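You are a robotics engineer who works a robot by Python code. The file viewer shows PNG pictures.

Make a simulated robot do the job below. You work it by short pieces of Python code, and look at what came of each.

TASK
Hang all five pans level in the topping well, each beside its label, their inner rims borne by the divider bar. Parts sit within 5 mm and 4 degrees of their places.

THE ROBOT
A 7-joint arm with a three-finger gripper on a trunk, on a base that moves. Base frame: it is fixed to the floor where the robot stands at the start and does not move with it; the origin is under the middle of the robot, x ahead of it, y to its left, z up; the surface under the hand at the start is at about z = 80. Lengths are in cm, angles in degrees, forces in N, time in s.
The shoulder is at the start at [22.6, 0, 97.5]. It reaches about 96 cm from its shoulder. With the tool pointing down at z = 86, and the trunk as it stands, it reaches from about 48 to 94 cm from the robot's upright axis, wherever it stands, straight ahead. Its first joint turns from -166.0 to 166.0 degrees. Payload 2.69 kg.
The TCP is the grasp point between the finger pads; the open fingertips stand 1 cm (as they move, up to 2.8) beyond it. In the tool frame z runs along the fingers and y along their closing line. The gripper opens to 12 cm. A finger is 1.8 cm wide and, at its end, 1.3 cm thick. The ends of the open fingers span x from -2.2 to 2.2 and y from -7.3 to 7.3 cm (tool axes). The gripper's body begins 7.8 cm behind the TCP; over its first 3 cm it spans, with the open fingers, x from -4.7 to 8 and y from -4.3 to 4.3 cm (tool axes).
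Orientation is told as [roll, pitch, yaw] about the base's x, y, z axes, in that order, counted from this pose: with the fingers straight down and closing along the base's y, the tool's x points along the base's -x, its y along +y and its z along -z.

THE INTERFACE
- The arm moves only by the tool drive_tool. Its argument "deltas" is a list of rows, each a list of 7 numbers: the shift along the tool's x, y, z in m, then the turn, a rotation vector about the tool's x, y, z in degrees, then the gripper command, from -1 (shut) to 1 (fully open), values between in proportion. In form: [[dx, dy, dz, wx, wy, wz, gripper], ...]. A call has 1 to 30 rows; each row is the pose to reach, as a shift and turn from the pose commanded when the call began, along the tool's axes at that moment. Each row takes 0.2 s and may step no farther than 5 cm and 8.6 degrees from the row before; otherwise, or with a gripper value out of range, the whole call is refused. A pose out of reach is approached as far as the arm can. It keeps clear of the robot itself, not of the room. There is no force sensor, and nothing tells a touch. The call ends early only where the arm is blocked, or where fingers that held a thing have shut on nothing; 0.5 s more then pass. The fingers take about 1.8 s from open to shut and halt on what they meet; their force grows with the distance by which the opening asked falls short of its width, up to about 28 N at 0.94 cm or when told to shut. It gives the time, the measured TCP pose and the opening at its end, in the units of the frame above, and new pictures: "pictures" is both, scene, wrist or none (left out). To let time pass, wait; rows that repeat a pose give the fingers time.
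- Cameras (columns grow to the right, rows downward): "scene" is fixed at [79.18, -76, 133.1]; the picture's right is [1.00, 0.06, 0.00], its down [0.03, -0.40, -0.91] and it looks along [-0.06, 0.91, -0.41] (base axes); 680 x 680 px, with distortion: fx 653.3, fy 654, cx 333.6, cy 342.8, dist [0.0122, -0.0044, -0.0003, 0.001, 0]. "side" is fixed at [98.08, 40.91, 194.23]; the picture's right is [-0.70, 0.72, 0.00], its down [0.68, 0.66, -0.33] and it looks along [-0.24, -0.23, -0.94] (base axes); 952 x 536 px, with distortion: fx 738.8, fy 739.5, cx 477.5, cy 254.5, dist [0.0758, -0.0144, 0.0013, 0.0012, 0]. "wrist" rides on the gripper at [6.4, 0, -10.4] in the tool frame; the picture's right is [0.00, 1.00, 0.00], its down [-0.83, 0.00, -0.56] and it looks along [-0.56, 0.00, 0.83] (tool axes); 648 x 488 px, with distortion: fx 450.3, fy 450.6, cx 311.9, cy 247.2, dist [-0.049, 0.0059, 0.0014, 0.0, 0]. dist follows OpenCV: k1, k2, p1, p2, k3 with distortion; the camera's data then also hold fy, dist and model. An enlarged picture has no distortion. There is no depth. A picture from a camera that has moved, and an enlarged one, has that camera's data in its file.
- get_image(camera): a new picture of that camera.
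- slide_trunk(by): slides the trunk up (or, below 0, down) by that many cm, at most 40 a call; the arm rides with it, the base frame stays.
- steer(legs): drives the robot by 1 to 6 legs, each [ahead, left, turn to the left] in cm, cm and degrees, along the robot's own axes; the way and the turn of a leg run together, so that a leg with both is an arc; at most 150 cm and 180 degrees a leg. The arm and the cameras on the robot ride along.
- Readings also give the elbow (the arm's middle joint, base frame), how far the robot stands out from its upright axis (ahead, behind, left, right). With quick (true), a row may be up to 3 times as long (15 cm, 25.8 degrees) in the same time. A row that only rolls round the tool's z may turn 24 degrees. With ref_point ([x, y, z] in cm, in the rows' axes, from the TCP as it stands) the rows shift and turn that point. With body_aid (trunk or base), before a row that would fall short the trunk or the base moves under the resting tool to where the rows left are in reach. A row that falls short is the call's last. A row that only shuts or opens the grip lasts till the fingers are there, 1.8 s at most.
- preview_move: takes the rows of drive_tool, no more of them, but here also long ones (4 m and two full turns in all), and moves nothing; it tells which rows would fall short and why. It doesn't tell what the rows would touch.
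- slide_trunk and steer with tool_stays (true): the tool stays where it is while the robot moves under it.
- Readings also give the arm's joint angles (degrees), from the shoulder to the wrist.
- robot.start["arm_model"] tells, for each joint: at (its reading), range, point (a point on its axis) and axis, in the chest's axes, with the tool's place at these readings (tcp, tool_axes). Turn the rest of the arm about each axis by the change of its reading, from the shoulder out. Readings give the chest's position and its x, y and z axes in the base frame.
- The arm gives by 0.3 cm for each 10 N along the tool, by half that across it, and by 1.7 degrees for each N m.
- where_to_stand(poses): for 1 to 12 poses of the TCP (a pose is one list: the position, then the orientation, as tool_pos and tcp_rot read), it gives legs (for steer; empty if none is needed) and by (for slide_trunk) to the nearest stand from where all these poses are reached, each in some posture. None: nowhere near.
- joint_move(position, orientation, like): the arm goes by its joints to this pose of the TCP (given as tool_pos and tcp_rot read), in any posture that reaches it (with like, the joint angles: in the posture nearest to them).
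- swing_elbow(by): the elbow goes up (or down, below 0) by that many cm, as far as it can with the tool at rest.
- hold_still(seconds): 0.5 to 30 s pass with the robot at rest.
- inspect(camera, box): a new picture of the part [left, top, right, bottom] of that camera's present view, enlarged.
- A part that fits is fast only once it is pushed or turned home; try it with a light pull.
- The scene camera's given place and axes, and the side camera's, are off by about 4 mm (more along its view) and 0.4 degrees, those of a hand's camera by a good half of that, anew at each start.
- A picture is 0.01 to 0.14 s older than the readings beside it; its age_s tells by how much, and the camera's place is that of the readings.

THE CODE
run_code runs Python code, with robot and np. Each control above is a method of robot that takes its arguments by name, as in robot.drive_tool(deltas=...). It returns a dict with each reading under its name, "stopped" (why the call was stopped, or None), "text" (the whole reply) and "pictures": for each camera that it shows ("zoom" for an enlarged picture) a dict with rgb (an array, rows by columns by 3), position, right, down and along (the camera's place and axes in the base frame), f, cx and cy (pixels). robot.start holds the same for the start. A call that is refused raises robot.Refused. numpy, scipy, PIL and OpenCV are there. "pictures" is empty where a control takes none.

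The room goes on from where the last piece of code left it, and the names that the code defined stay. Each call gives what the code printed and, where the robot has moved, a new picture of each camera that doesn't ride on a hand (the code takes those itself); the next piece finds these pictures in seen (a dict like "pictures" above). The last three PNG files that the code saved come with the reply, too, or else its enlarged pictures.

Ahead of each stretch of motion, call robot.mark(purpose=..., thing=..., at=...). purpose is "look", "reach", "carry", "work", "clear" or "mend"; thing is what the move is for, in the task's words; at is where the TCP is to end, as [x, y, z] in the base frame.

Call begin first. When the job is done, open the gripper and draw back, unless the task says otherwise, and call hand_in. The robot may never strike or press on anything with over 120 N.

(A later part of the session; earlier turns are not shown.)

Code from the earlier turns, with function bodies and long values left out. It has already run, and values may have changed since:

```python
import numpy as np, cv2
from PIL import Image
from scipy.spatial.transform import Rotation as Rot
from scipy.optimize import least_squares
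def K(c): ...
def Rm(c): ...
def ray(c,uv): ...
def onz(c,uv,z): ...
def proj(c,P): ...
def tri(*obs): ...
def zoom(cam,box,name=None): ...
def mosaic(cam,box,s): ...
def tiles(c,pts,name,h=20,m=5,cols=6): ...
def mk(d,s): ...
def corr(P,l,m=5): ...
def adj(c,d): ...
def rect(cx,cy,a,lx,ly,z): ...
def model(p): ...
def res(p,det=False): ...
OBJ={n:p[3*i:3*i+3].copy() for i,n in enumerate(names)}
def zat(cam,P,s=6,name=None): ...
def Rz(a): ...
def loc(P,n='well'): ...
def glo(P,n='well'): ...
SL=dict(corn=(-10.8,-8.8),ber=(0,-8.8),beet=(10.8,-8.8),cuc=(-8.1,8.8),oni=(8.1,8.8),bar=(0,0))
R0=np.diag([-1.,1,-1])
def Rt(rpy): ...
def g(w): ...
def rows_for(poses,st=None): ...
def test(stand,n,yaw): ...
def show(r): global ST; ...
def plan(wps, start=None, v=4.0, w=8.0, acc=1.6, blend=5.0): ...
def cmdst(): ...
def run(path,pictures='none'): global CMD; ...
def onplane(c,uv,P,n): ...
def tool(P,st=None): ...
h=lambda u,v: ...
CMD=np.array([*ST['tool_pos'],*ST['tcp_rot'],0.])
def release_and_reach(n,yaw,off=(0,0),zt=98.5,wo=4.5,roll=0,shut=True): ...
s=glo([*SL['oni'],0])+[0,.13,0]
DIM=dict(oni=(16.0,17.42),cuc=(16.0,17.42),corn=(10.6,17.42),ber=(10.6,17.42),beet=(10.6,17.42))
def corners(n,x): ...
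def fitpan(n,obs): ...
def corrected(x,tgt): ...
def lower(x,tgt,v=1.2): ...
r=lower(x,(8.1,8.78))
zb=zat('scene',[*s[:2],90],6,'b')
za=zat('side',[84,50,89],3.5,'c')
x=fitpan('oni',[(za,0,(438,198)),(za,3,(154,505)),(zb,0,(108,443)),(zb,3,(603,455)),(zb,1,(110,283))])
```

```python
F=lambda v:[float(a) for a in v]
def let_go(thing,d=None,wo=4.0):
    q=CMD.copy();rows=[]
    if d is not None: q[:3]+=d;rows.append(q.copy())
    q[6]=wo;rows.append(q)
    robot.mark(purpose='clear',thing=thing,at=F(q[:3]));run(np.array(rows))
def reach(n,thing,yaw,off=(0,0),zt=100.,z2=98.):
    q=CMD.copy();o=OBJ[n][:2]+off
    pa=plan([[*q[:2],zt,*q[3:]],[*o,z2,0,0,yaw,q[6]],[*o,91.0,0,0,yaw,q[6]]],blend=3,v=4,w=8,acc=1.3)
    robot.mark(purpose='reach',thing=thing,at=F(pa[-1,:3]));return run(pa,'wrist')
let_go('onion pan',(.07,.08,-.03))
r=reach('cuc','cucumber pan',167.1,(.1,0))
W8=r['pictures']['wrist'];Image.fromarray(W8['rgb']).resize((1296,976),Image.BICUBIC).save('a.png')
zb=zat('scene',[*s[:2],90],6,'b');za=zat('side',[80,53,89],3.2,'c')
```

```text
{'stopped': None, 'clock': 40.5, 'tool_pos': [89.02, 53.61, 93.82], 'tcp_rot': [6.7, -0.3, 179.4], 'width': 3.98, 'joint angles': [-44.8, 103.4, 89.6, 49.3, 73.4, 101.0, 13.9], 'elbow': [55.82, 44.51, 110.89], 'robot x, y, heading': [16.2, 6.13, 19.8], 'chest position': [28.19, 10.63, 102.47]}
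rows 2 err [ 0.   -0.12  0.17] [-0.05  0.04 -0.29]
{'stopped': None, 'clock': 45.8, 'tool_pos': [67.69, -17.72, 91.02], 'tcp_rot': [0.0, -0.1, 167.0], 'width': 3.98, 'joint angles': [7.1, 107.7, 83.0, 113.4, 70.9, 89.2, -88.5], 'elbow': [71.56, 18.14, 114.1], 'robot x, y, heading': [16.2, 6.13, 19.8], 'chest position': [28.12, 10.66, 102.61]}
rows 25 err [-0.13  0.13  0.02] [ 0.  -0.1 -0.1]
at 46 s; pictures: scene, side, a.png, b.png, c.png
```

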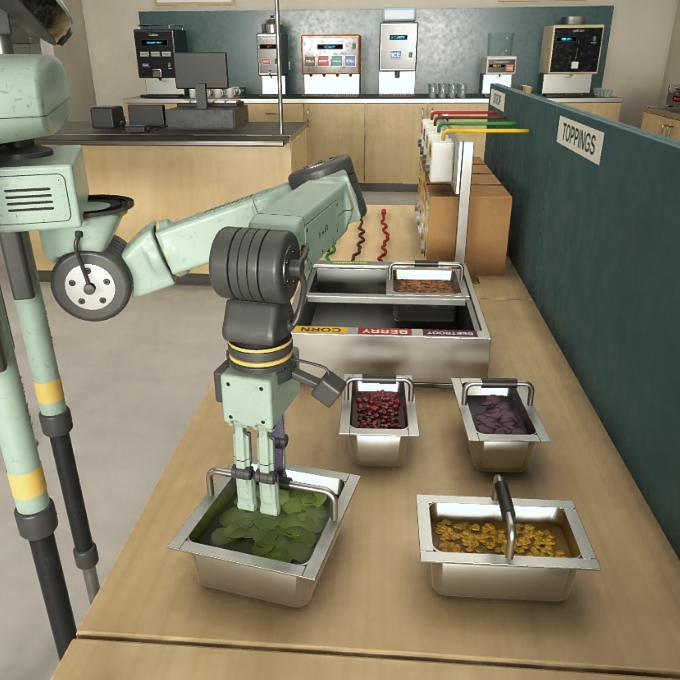

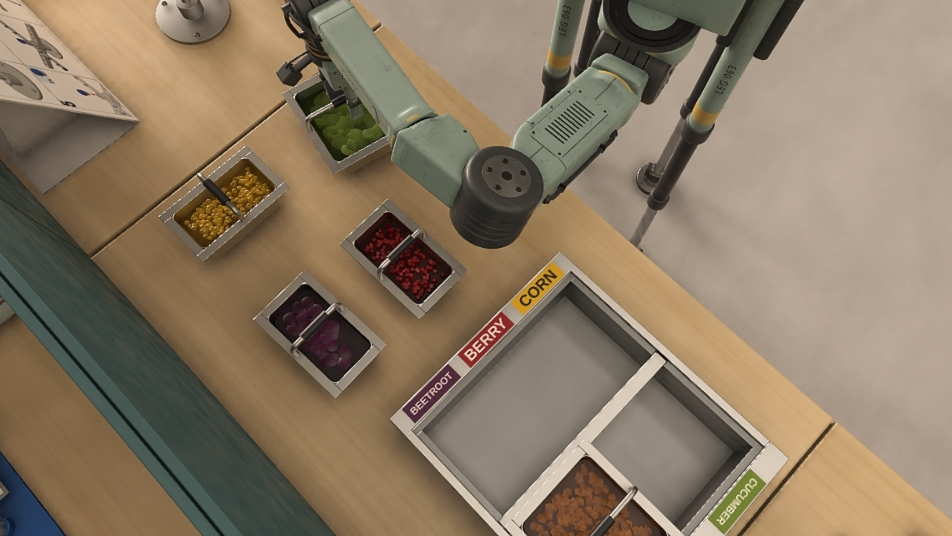

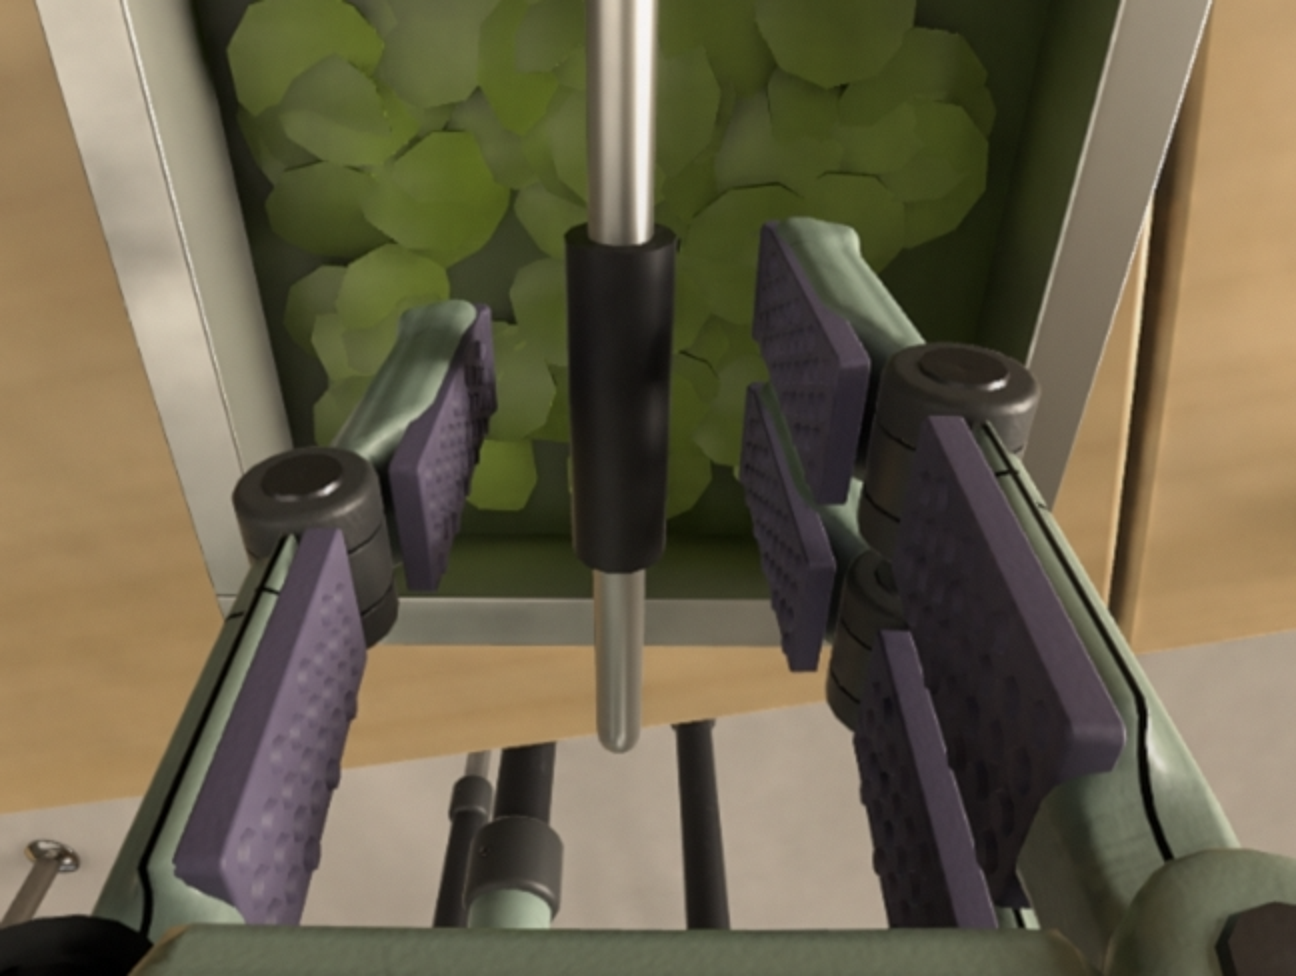

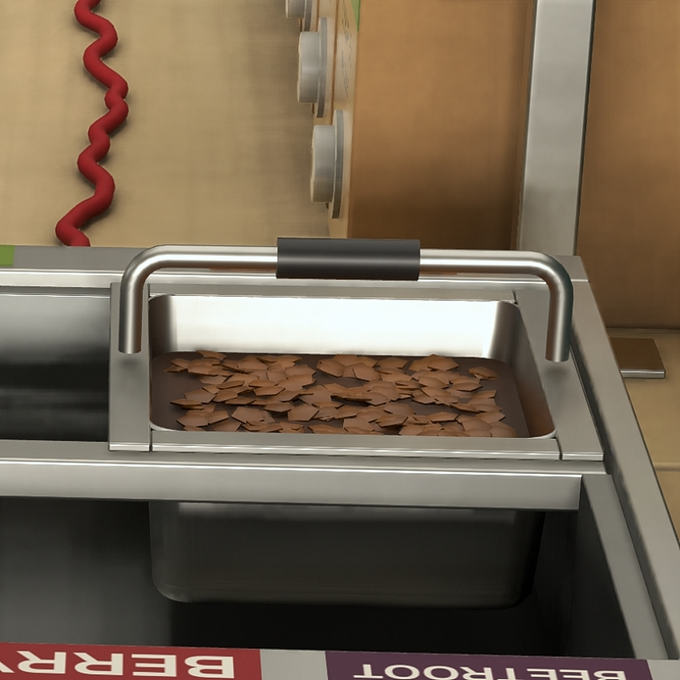

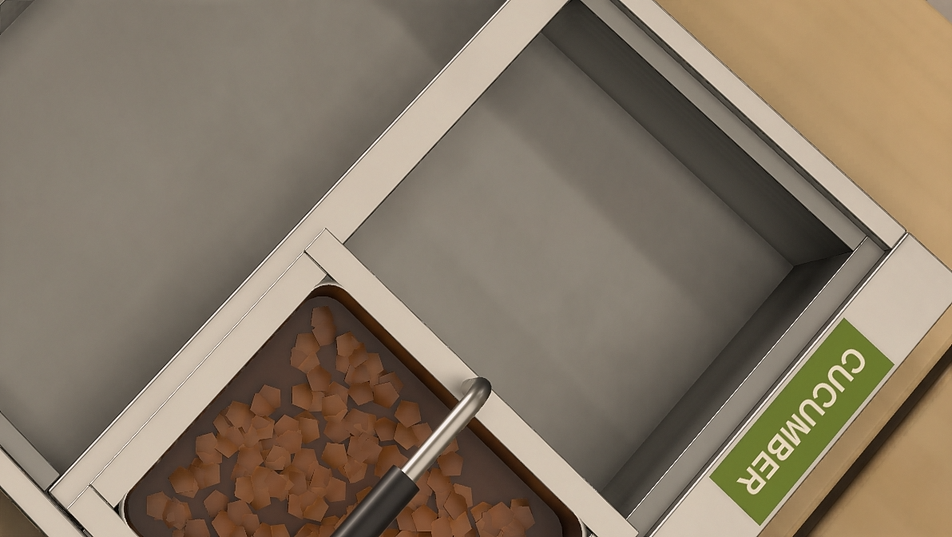

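```python
XO=fitpan('oni',[(za,0,(326,228)),(za,3,(66,509)),(zb,0,(108,443.5)),(zb,3,(603.5,455)),(zb,1,(110,283))])
print('onion edge',loc(onz(za,(636,531),89.3)),'wall',loc(onz(za,(868,236),89.03)),loc(onz(za,(608,2),89.03)))
def grip_and_carry(n,thing,tgt,zt=104,off=(.1,.05),v=3.0,zh=101):
    q=CMD.copy();q[6]=0
    r=run(np.array([q]),'wrist');Wg=r['pictures']['wrist'];assert 1.0<r['width']<1.7
    s=glo([*tgt,0])+[*off,0]
    robot.mark(purpose='carry',thing=thing,at=F([s[0],s[1],93.75]))
    pa=plan([[*q[:2],zt,*q[3:]],[*s[:2],zt-.5,0,0,179.45,0],[*s[:2],zh,0,0,179.45,0]],blend=[3.5,2],v=v,w=7,acc=.9)
    r=run(pa,'wrist');Image.fromarray(np.hstack([Wg['rgb'],r['pictures']['wrist']['rgb']])).save('a.png');return s
s=grip_and_carry('cuc','cucumber pan',(-8.1,8.8),zt=104.5,v=3.5,off=(0,.05))
zb=zat('scene',[*s[:2],94],5,'b');za=zat('side',[*s[:2],96],3.2,'c')
```

```text
oni pose in well [ 8.05  8.71 89.29 -0.12  0.14  0.21] res 0.7
onion edge [ 0.07 17.28 89.3 ] wall [-16.24  16.76  89.03] [-16.11   2.29  89.03]
{'stopped': None, 'clock': 46.8, 'tool_pos': [67.7, -17.72, 91.03], 'tcp_rot': [0.0, -0.1, 167.0], 'width': 1.32, 'joint angles': [7.0, 107.8, 83.0, 113.4, 70.9, 89.2, -88.5], 'elbow': [71.56, 18.14, 114.1], 'robot x, y, heading': [16.2, 6.13, 19.8], 'chest position': [28.12, 10.66, 102.61]}
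rows 1 err [-0.12  0.13  0.03] [ 0.  -0.1 -0.1]
{'stopped': None, 'clock': 53.5, 'tool_pos': [72.66, 53.82, 101.23], 'tcp_rot': [0.1, 0.0, 179.1], 'width': 1.32, 'joint angles': [-74.4, 107.2, 74.8, 86.2, 73.2, 105.7, 4.3], 'elbow': [38.51, 48.34, 113.97], 'robot x, y, heading': [16.21, 6.13, 19.8], 'chest position': [28.15, 10.68, 102.62]}
rows 29 err [0.09 0.04 0.23] [ 0.1   0.   -0.35]
at 54 s; pictures: scene, side, a.png, b.png, c.png
```

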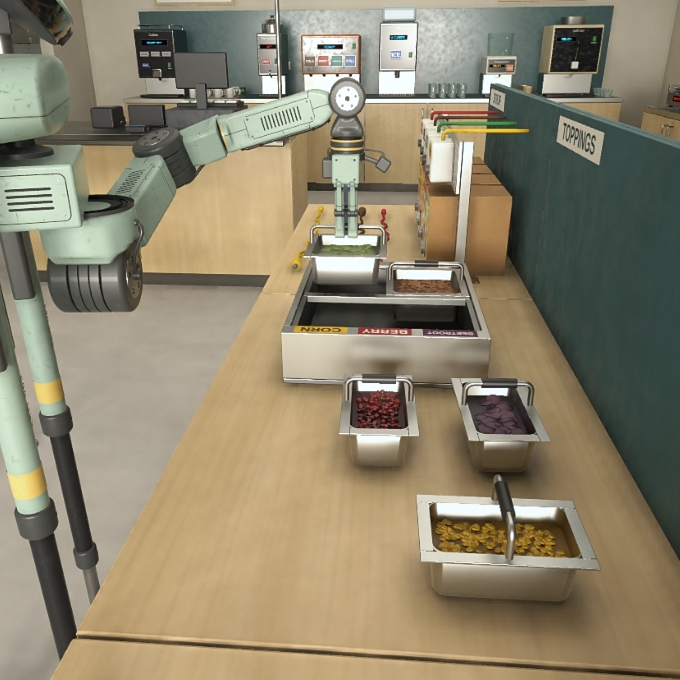

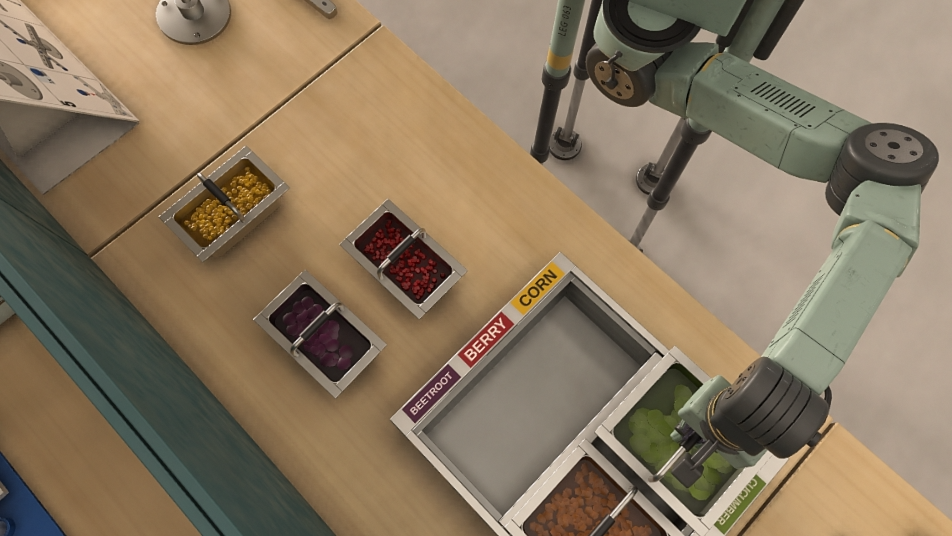

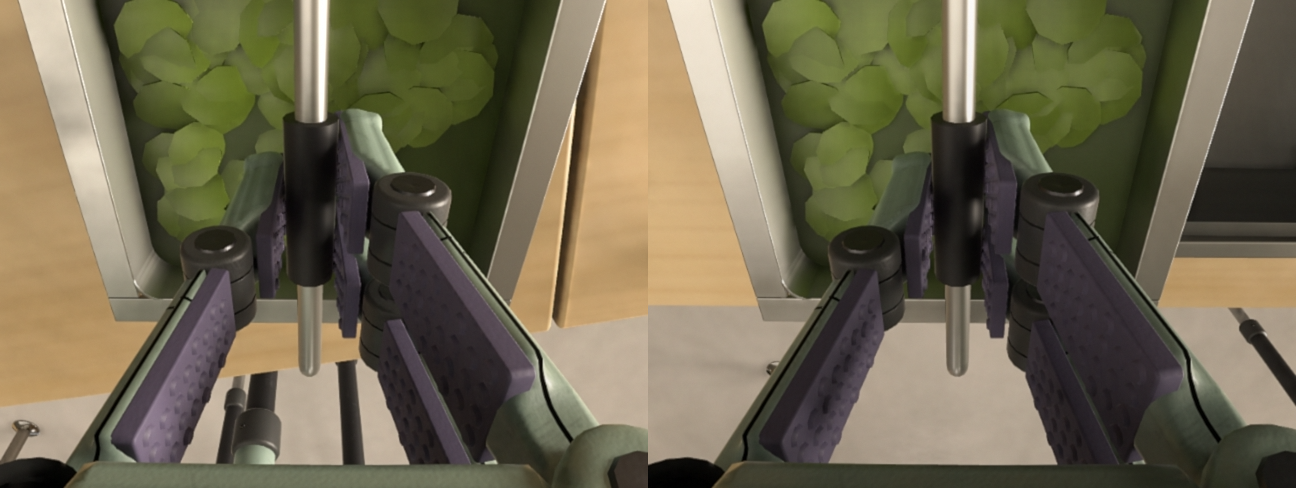

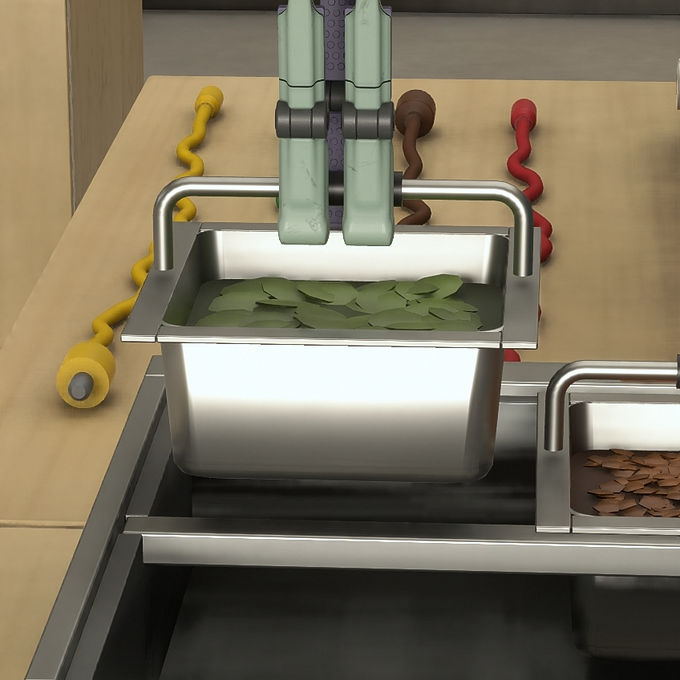

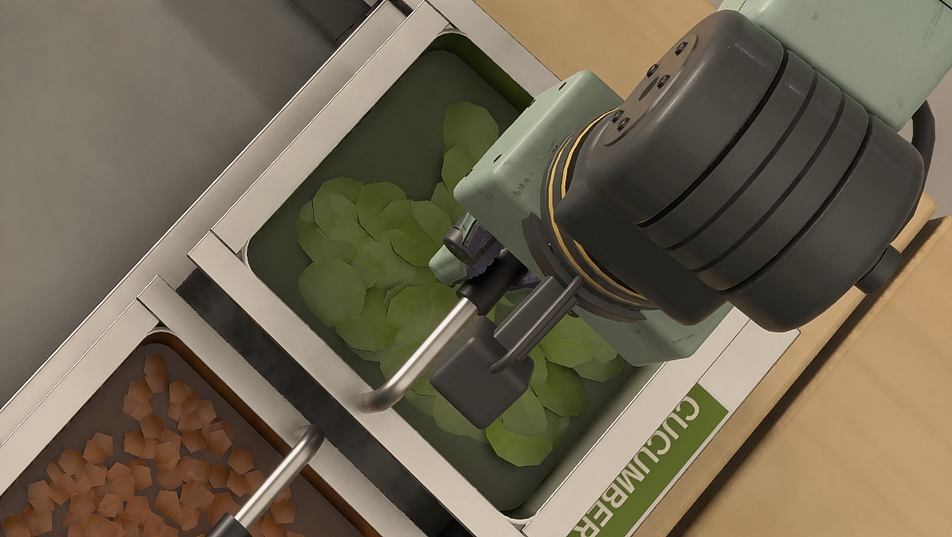

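```python
x=fitpan('cuc',[(za,3,(186,255)),(zb,0,(121,335)),(zb,3,(537,343)),(zb,2,(541,227))])
za2=zat('side',[*s[:2],96],2.6,'b')
def check(n,x,name='c'):
    C=corners(n,x);ims=[];out={}
    for cam in('side','scene'):
        row=[]
        for i in range(4):
            z=zat(cam,C[i],6);u,v=proj(z,C[i])[0];m=4;h=30
            M=np.array([[m,0,m*(h-u)],[0,m,m*(h-v)]],float);im=cv2.warpAffine(z['rgb'],M,(240,240),flags=cv2.INTER_CUBIC).copy()
            cv2.circle(im,(120,120),2,(255,0,0),-1);im[:1]=0;im[:,:1]=0;row.append(im);out[cam,i]=(z,np.array([u,v]))
        ims.append(np.hstack(row))
    Image.fromarray(np.vstack(ims)).save(name+'.png');return out
ck=check('cuc',x)
```

```text
cuc pose in well [-8.03  8.71 96.73 -0.17  0.08 -0.05] res 0.5
at 54 s; pictures: b.png, c.png
```

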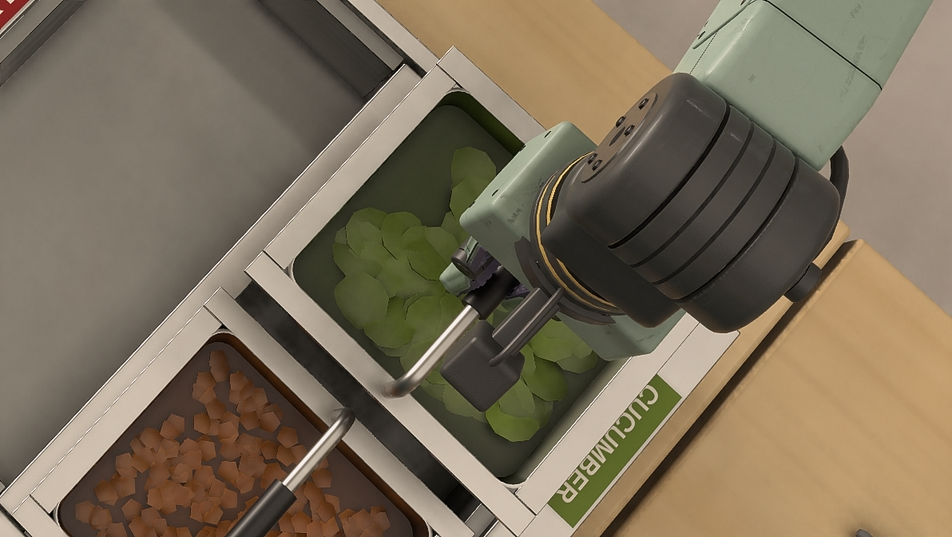

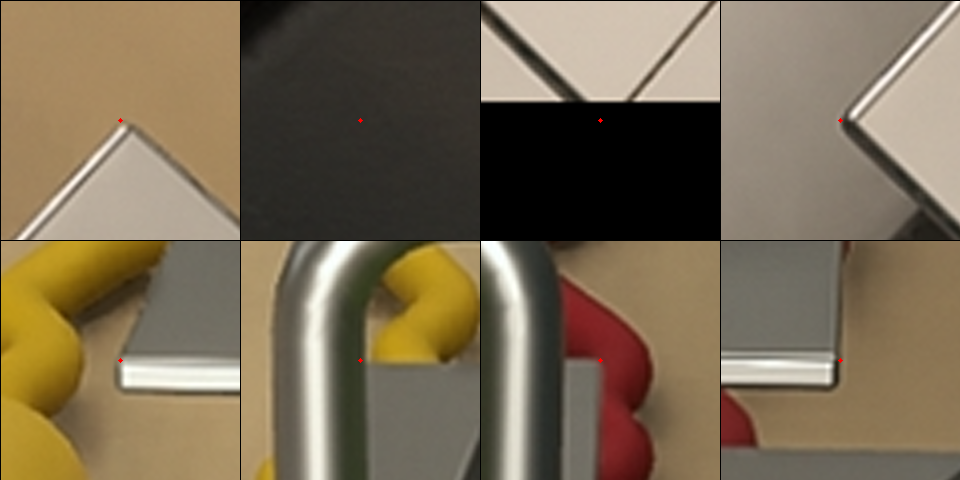

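```python
def refit(n,ck,d): return fitpan(n,[(ck[k][0],k[1],ck[k][1]+np.array(v)/4) for k,v in d.items()])
x=refit('cuc',ck,{('side',0):(6,1),('side',2):(3,4),('side',3):(0,1),('scene',0):(-3,0),('scene',2):(0,0),('scene',3):(-1,-2)})
def lower(x,tgt,v=1.2):
    q=corrected(x,[*tgt,89.29]);q1=q.copy();q1[2]=CMD[2]-min(1.0,(CMD[2]-q[2])*.2);print(q)
    return run(plan([q1,q],blend=.3,v=v,acc=.4),'wrist')
r=lower(x,(-8.1,8.79))
zb=zat('scene',[*s[:2],90],6,'b');Image.fromarray(r['pictures']['wrist']['rgb']).save('a.png')
ck=check('cuc',np.array([-8.1,8.79,89.29,0,0,0]))
```

```text
cuc pose in well [-8.04  8.73 96.73 -0.18  0.06 -0.09] res 0.8
[ 72.51  53.83  93.56  -0.18   0.06 179.54   0.  ]
{'stopped': None, 'clock': 55.8, 'tool_pos': [72.71, 53.81, 93.8], 'tcp_rot': [0.1, -0.1, 179.1], 'width': 1.32, 'joint angles': [-76.1, 101.7, 79.5, 92.2, 77.7, 99.9, 2.6], 'elbow': [37.59, 49.51, 110.62], 'robot x, y, heading': [16.2, 6.13, 19.8], 'chest position': [28.14, 10.67, 102.63]}
rows 10 err [ 0.2  -0.02  0.24] [ 0.28 -0.16 -0.44]
at 56 s; pictures: scene, side, b.png, a.png, c.png
```

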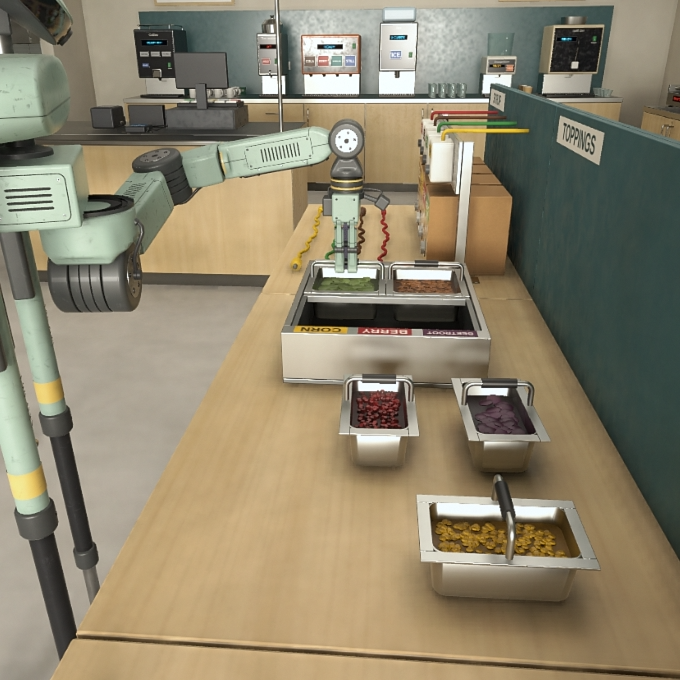

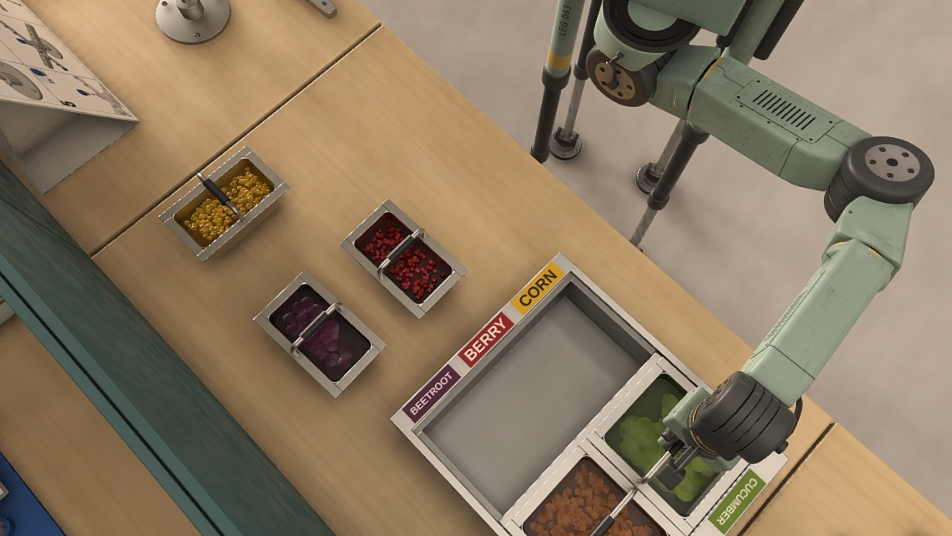

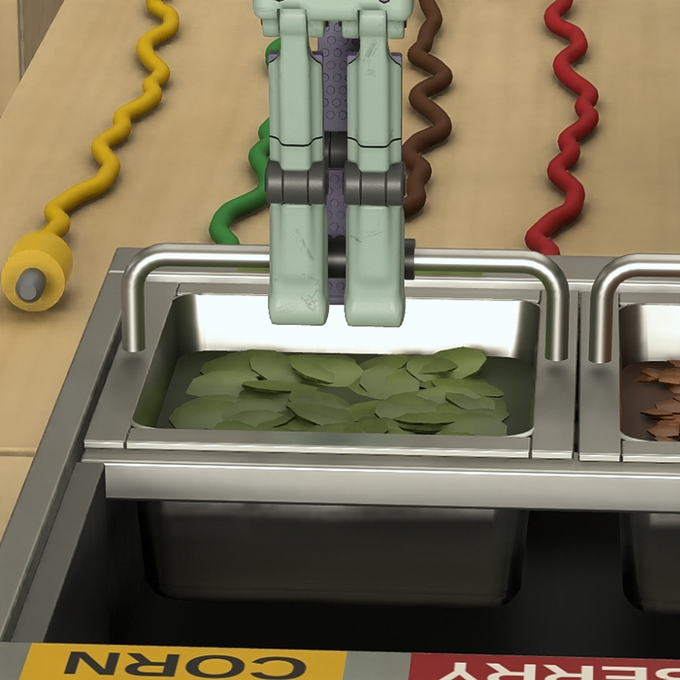

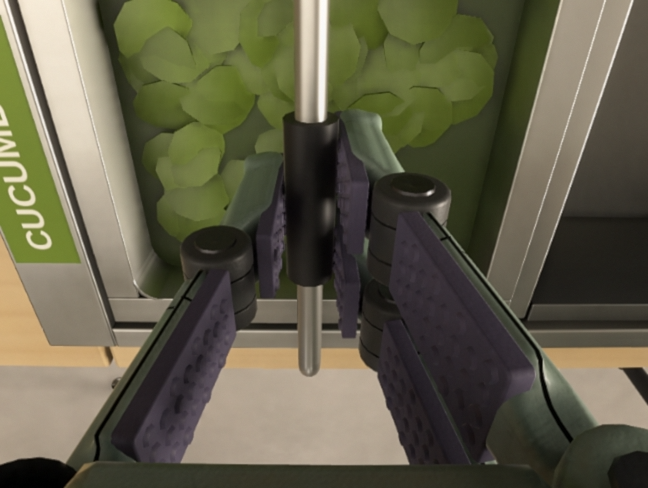

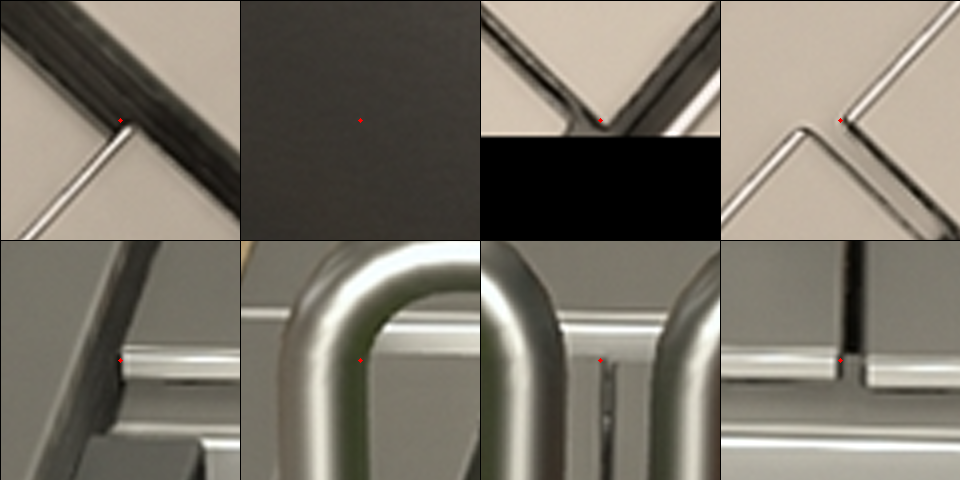

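```python
let_go('cucumber pan')
r=reach('beet','beetroot pan',182.3,(.15,.05))
W8=r['pictures']['wrist'];Image.fromarray(W8['rgb']).resize((1296,976),Image.BICUBIC).save('a.png')
za=zat('side',[78,50,89],2.6,'b');ck=check('cuc',np.array([-8.1,8.79,89.29,0,0,0]))
```

```text
{'stopped': None, 'clock': 57.0, 'tool_pos': [72.58, 53.83, 93.68], 'tcp_rot': [-0.4, -0.1, 179.1], 'width': 4.01, 'joint angles': [-76.2, 101.7, 79.7, 92.5, 78.1, 99.7, 2.4], 'elbow': [37.59, 49.51, 110.62], 'robot x, y, heading': [16.2, 6.13, 19.8], 'chest position': [28.12, 10.66, 102.63]}
rows 1 err [ 0.07 -0.    0.12] [-0.22 -0.16 -0.44]
{'stopped': None, 'clock': 61.5, 'tool_pos': [96.36, 6.55, 90.96], 'tcp_rot': [-0.2, 0.1, -177.6], 'width': 4.01, 'joint angles': [-12.6, 106.7, 92.5, 77.9, 73.3, 91.3, -47.5], 'elbow': [68.59, 29.39, 112.75], 'robot x, y, heading': [16.2, 6.13, 19.8], 'chest position': [28.19, 10.55, 102.62]}
rows 20 err [ 0.06 -0.05 -0.04] [-0.2  0.1  0.1]
at 61 s; pictures: scene, side, a.png, b.png, c.png
```

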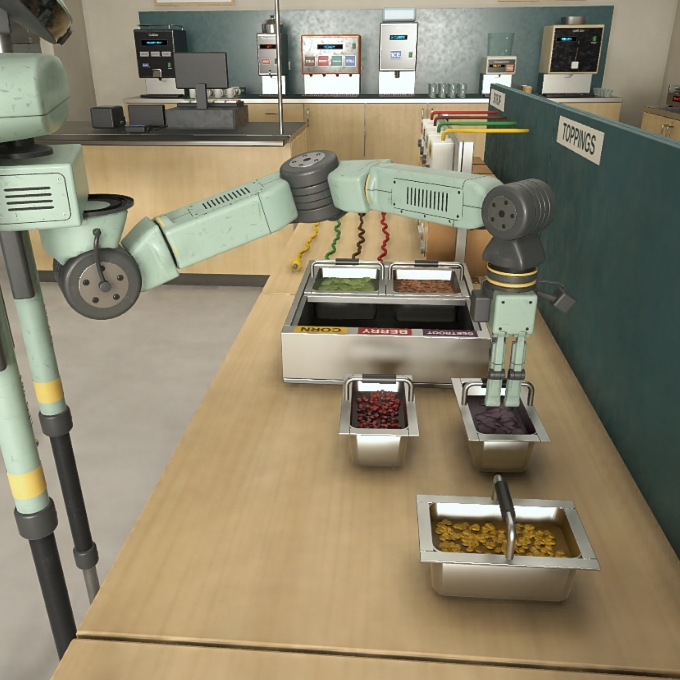

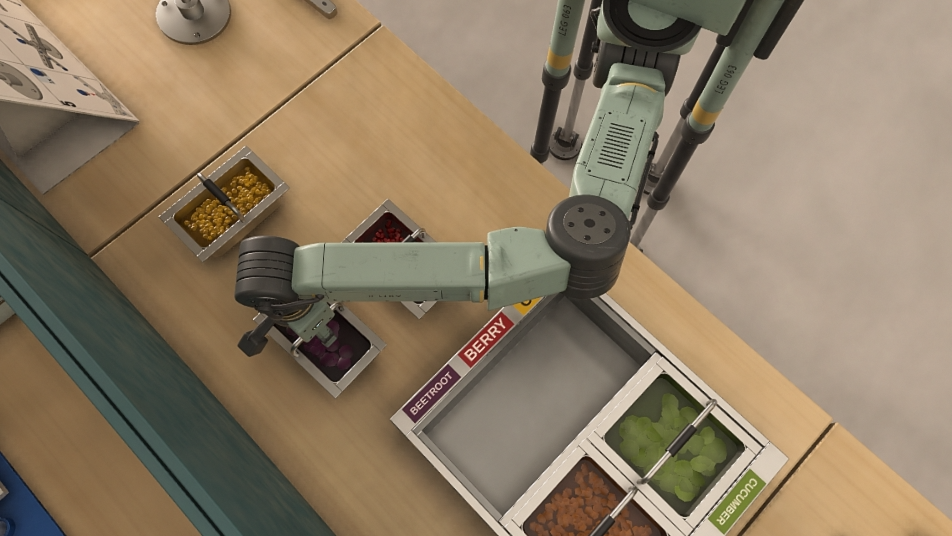

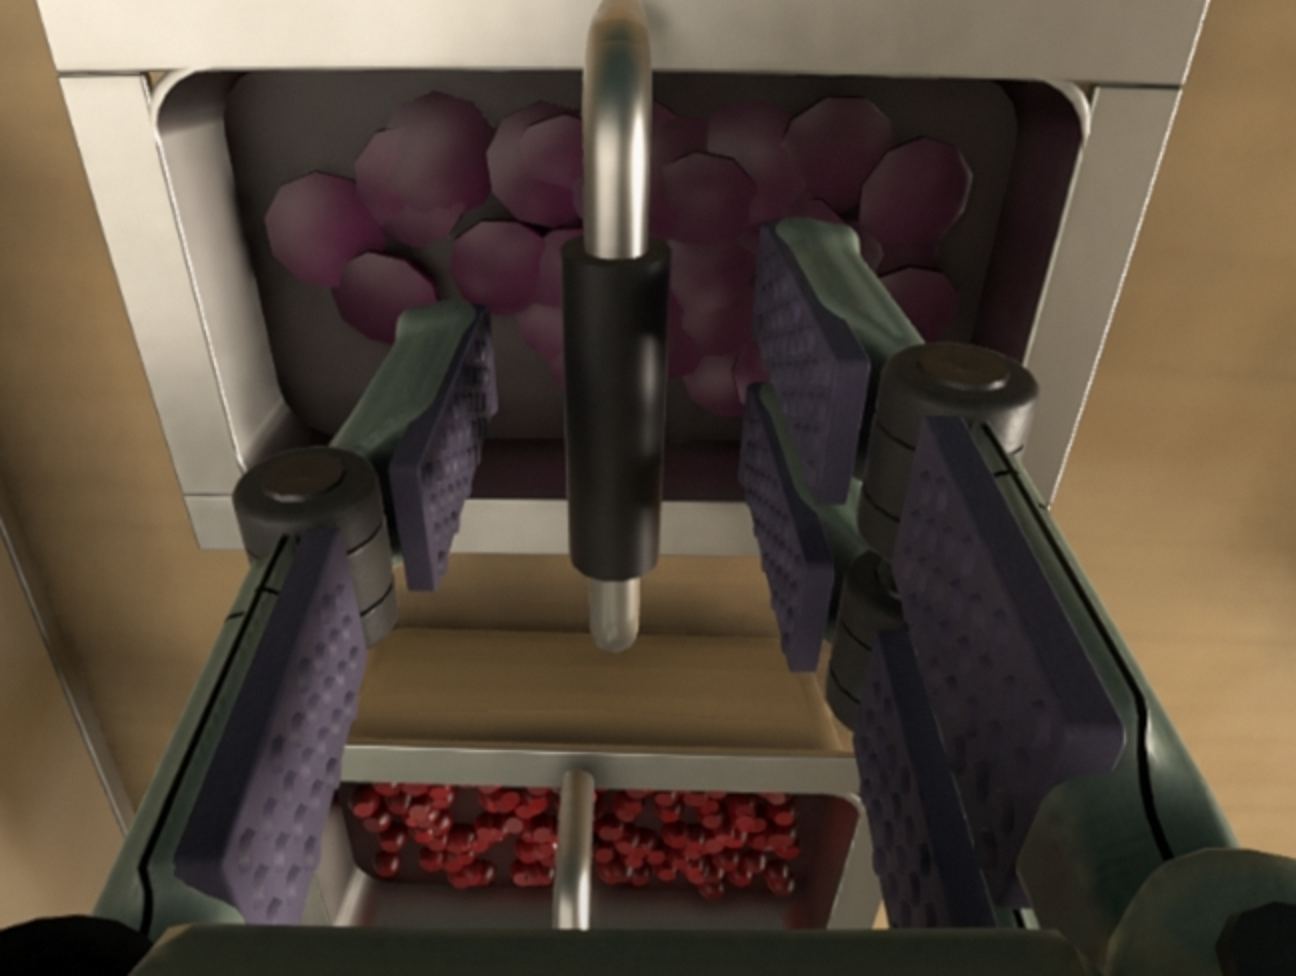

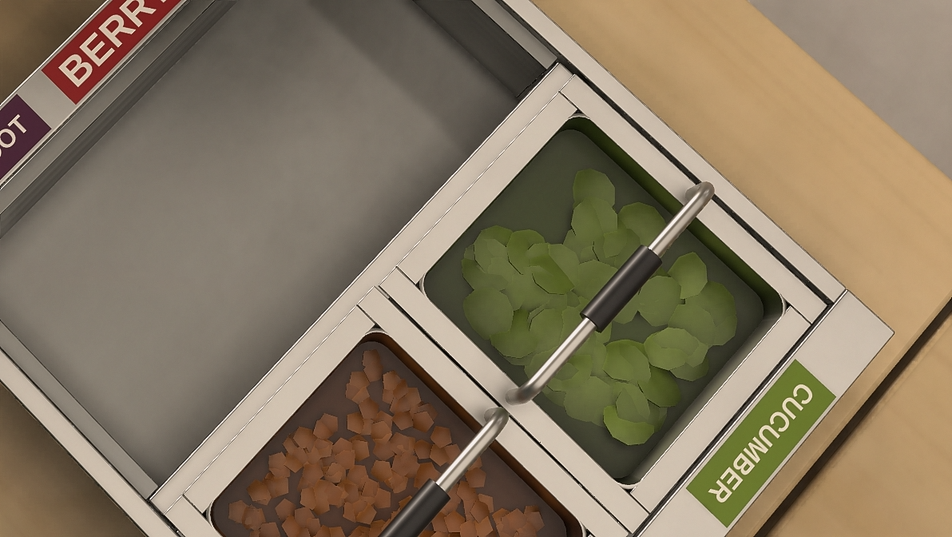

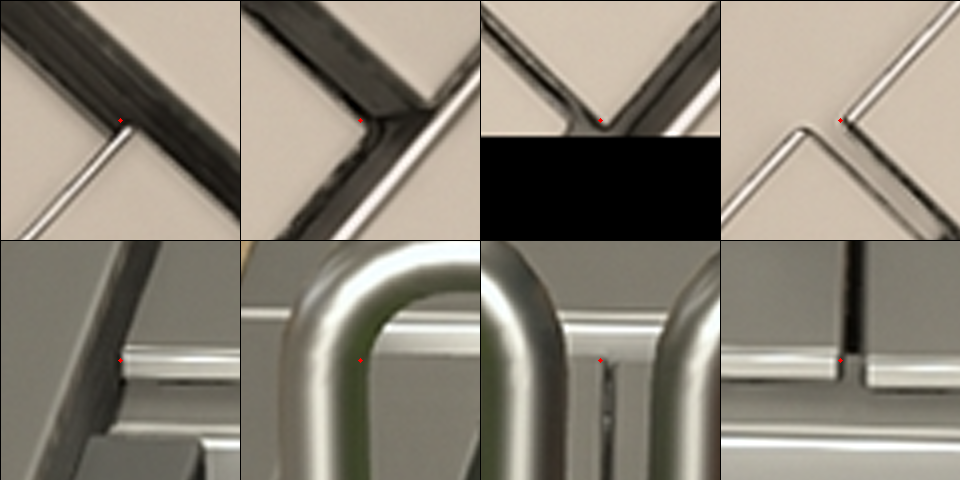

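```python
s=grip_and_carry('beet','beetroot pan',(10.8,-8.8),zt=104,v=3.0,off=(.08,.08))
ck=check('beet',np.array([10.8,-8.8,96.65,0,0,0]))
```

```text
{'stopped': None, 'clock': 62.4, 'tool_pos': [96.37, 6.55, 90.94], 'tcp_rot': [-0.3, 0.1, -177.6], 'width': 1.33, 'joint angles': [-12.6, 106.7, 92.5, 77.9, 73.3, 91.3, -47.5], 'elbow': [68.71, 29.64, 112.74], 'robot x, y, heading': [16.2, 6.13, 19.8], 'chest position': [28.19, 10.55, 102.62]}
rows 1 err [ 0.07 -0.05 -0.06] [-0.3  0.1  0.1]
{'stopped': None, 'clock': 66.5, 'tool_pos': [91.38, 35.82, 101.1], 'tcp_rot': [-0.3, 0.1, 179.5], 'width': 1.33, 'joint angles': [-41.6, 111.2, 83.4, 73.5, 71.4, 101.9, -14.6], 'elbow': [56.52, 41.84, 116.22], 'robot x, y, heading': [16.21, 6.13, 19.8], 'chest position': [28.23, 10.55, 102.62]}
rows 19 err [ 0.05 -0.15  0.1 ] [-0.3   0.1   0.05]
at 67 s; pictures: scene, side, a.png, c.png
```

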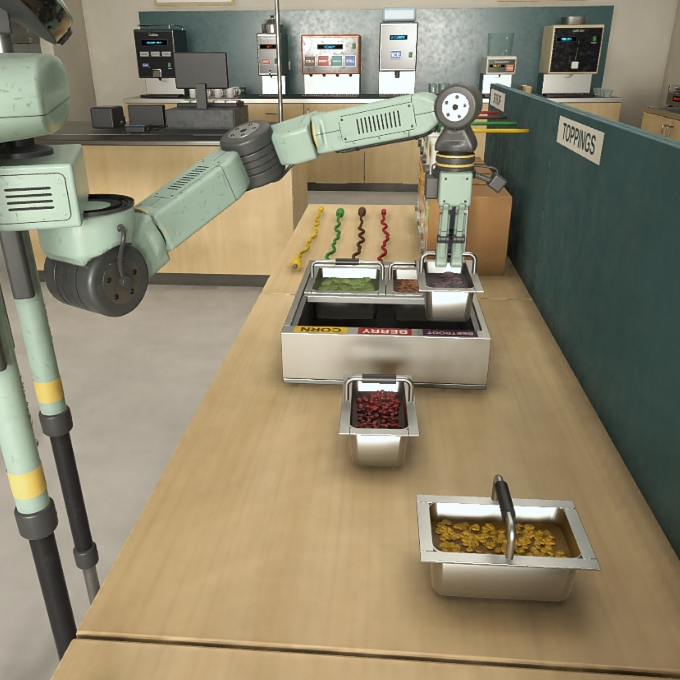

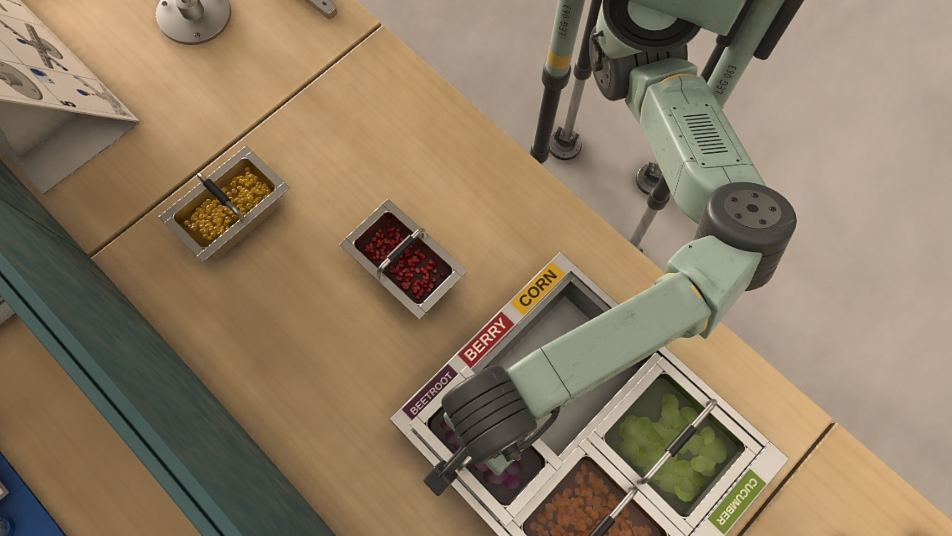

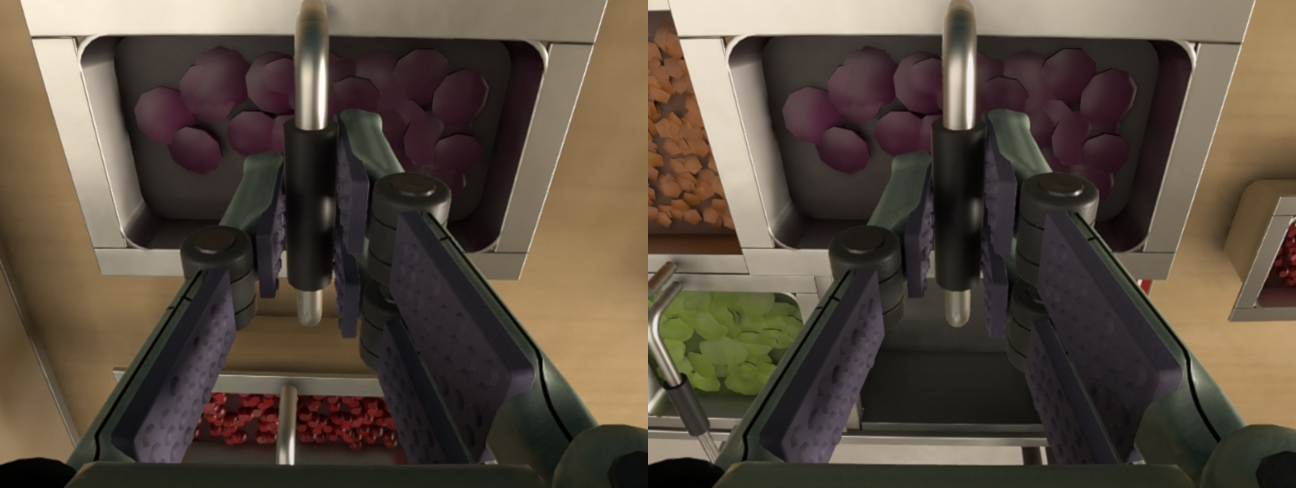

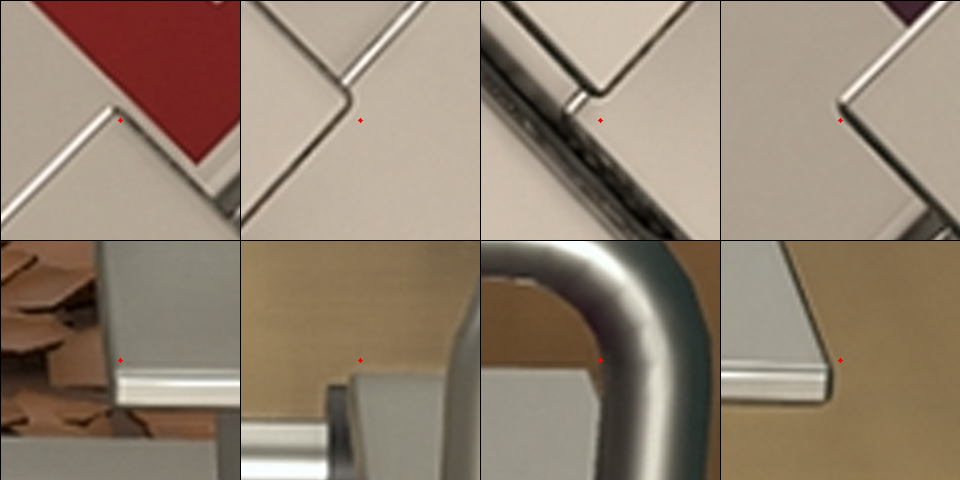

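```python
x=refit('beet',ck,{('side',0):(-5,-18),('side',1):(-5,-20),('side',2):(-1,-21),('side',3):(-5,-14),('scene',0):(-9,9),('scene',1):(-11,10),('scene',2):(-9,9),('scene',3):(-6,7)})
def lower(x,tgt,v=1.2):
    q=corrected(x,[*tgt,89.33]);q1=q.copy();q1[2]=CMD[2]-min(1.0,(CMD[2]-q[2])*.2);print(q)
    return run(plan([q1,q],blend=.3,v=v,acc=.4),'wrist')
assert np.abs(x[:2]-[10.8,-8.8]).max()<.3 and np.abs(x[3:]).max()<1
r=lower(x,(10.8,-8.81))
za=zat('side',[*s[:2],89],4,'b');Image.fromarray(r['pictures']['wrist']['rgb']).save('a.png')
ck=check('beet',np.array([10.8,-8.8,89.33,0,0,0]))
```

```text
beet pose in well [10.74 -8.88 96.61 -0.09 -0.04  0.08] res 0.6
[ 91.39  36.04  93.72  -0.09  -0.04 179.37   0.  ]
{'stopped': None, 'clock': 68.7, 'tool_pos': [91.47, 35.99, 93.94], 'tcp_rot': [-0.4, 0.0, 179.3], 'width': 1.33, 'joint angles': [-43.5, 106.2, 86.9, 79.6, 75.0, 95.9, -16.8], 'elbow': [56.13, 43.43, 113.24], 'robot x, y, heading': [16.2, 6.13, 19.8], 'chest position': [28.19, 10.54, 102.63]}
rows 10 err [ 0.08 -0.05  0.22] [-0.31  0.04 -0.07]
at 69 s; pictures: scene, side, b.png, a.png, c.png
```

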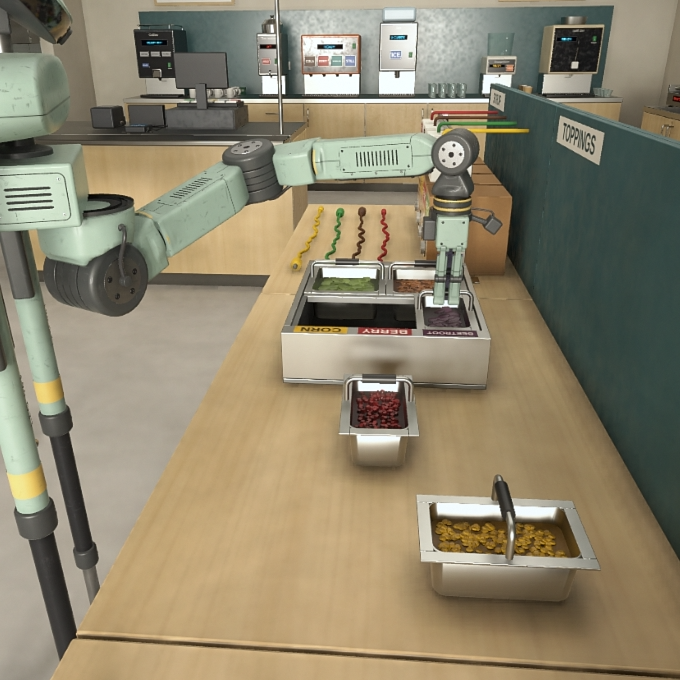

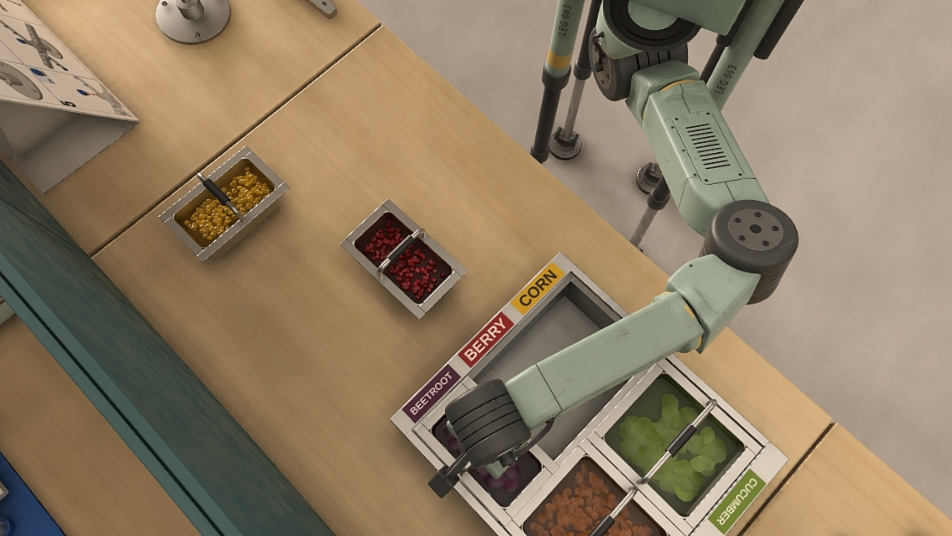

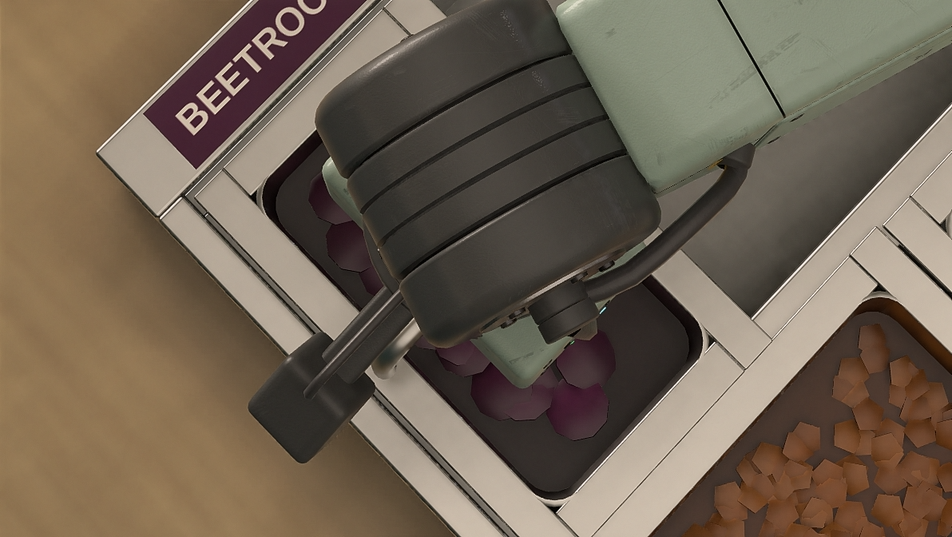

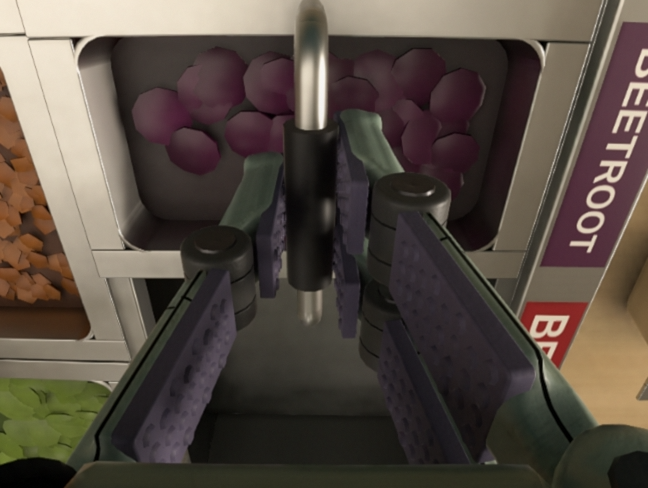

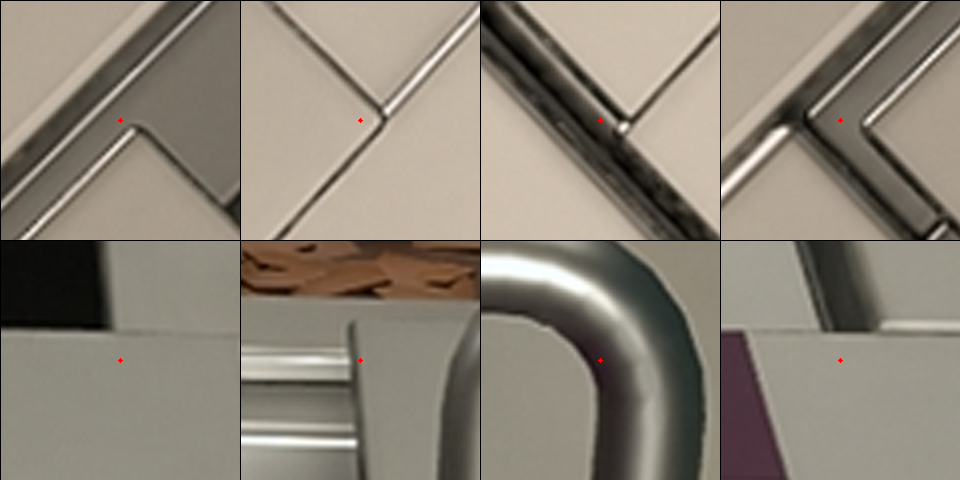

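```python
x=refit('beet',ck,{('side',0):(16,1),('side',1):(28,0),('side',2):(22,5),('side',3):(19,6),('scene',1):(-10,-40)})
print(loc(corners('beet',x)))
z,uv=ck['side',3];print('wall corner at ledge',loc(onz(z,uv+np.array([-37,-3])/4,89.03)))
```

```text
beet pose in well [10.74 -8.7  89.49  0.56  0.67  0.07] res 0.6
[[  5.45 -17.42  89.47]
 [  5.43   0.    89.64]
 [ 16.03   0.01  89.51]
 [ 16.05 -17.4   89.34]]
wall corner at ledge [ 16.23 -17.71  89.03]
at 69 s; pictures: none, as the robot has not moved
```

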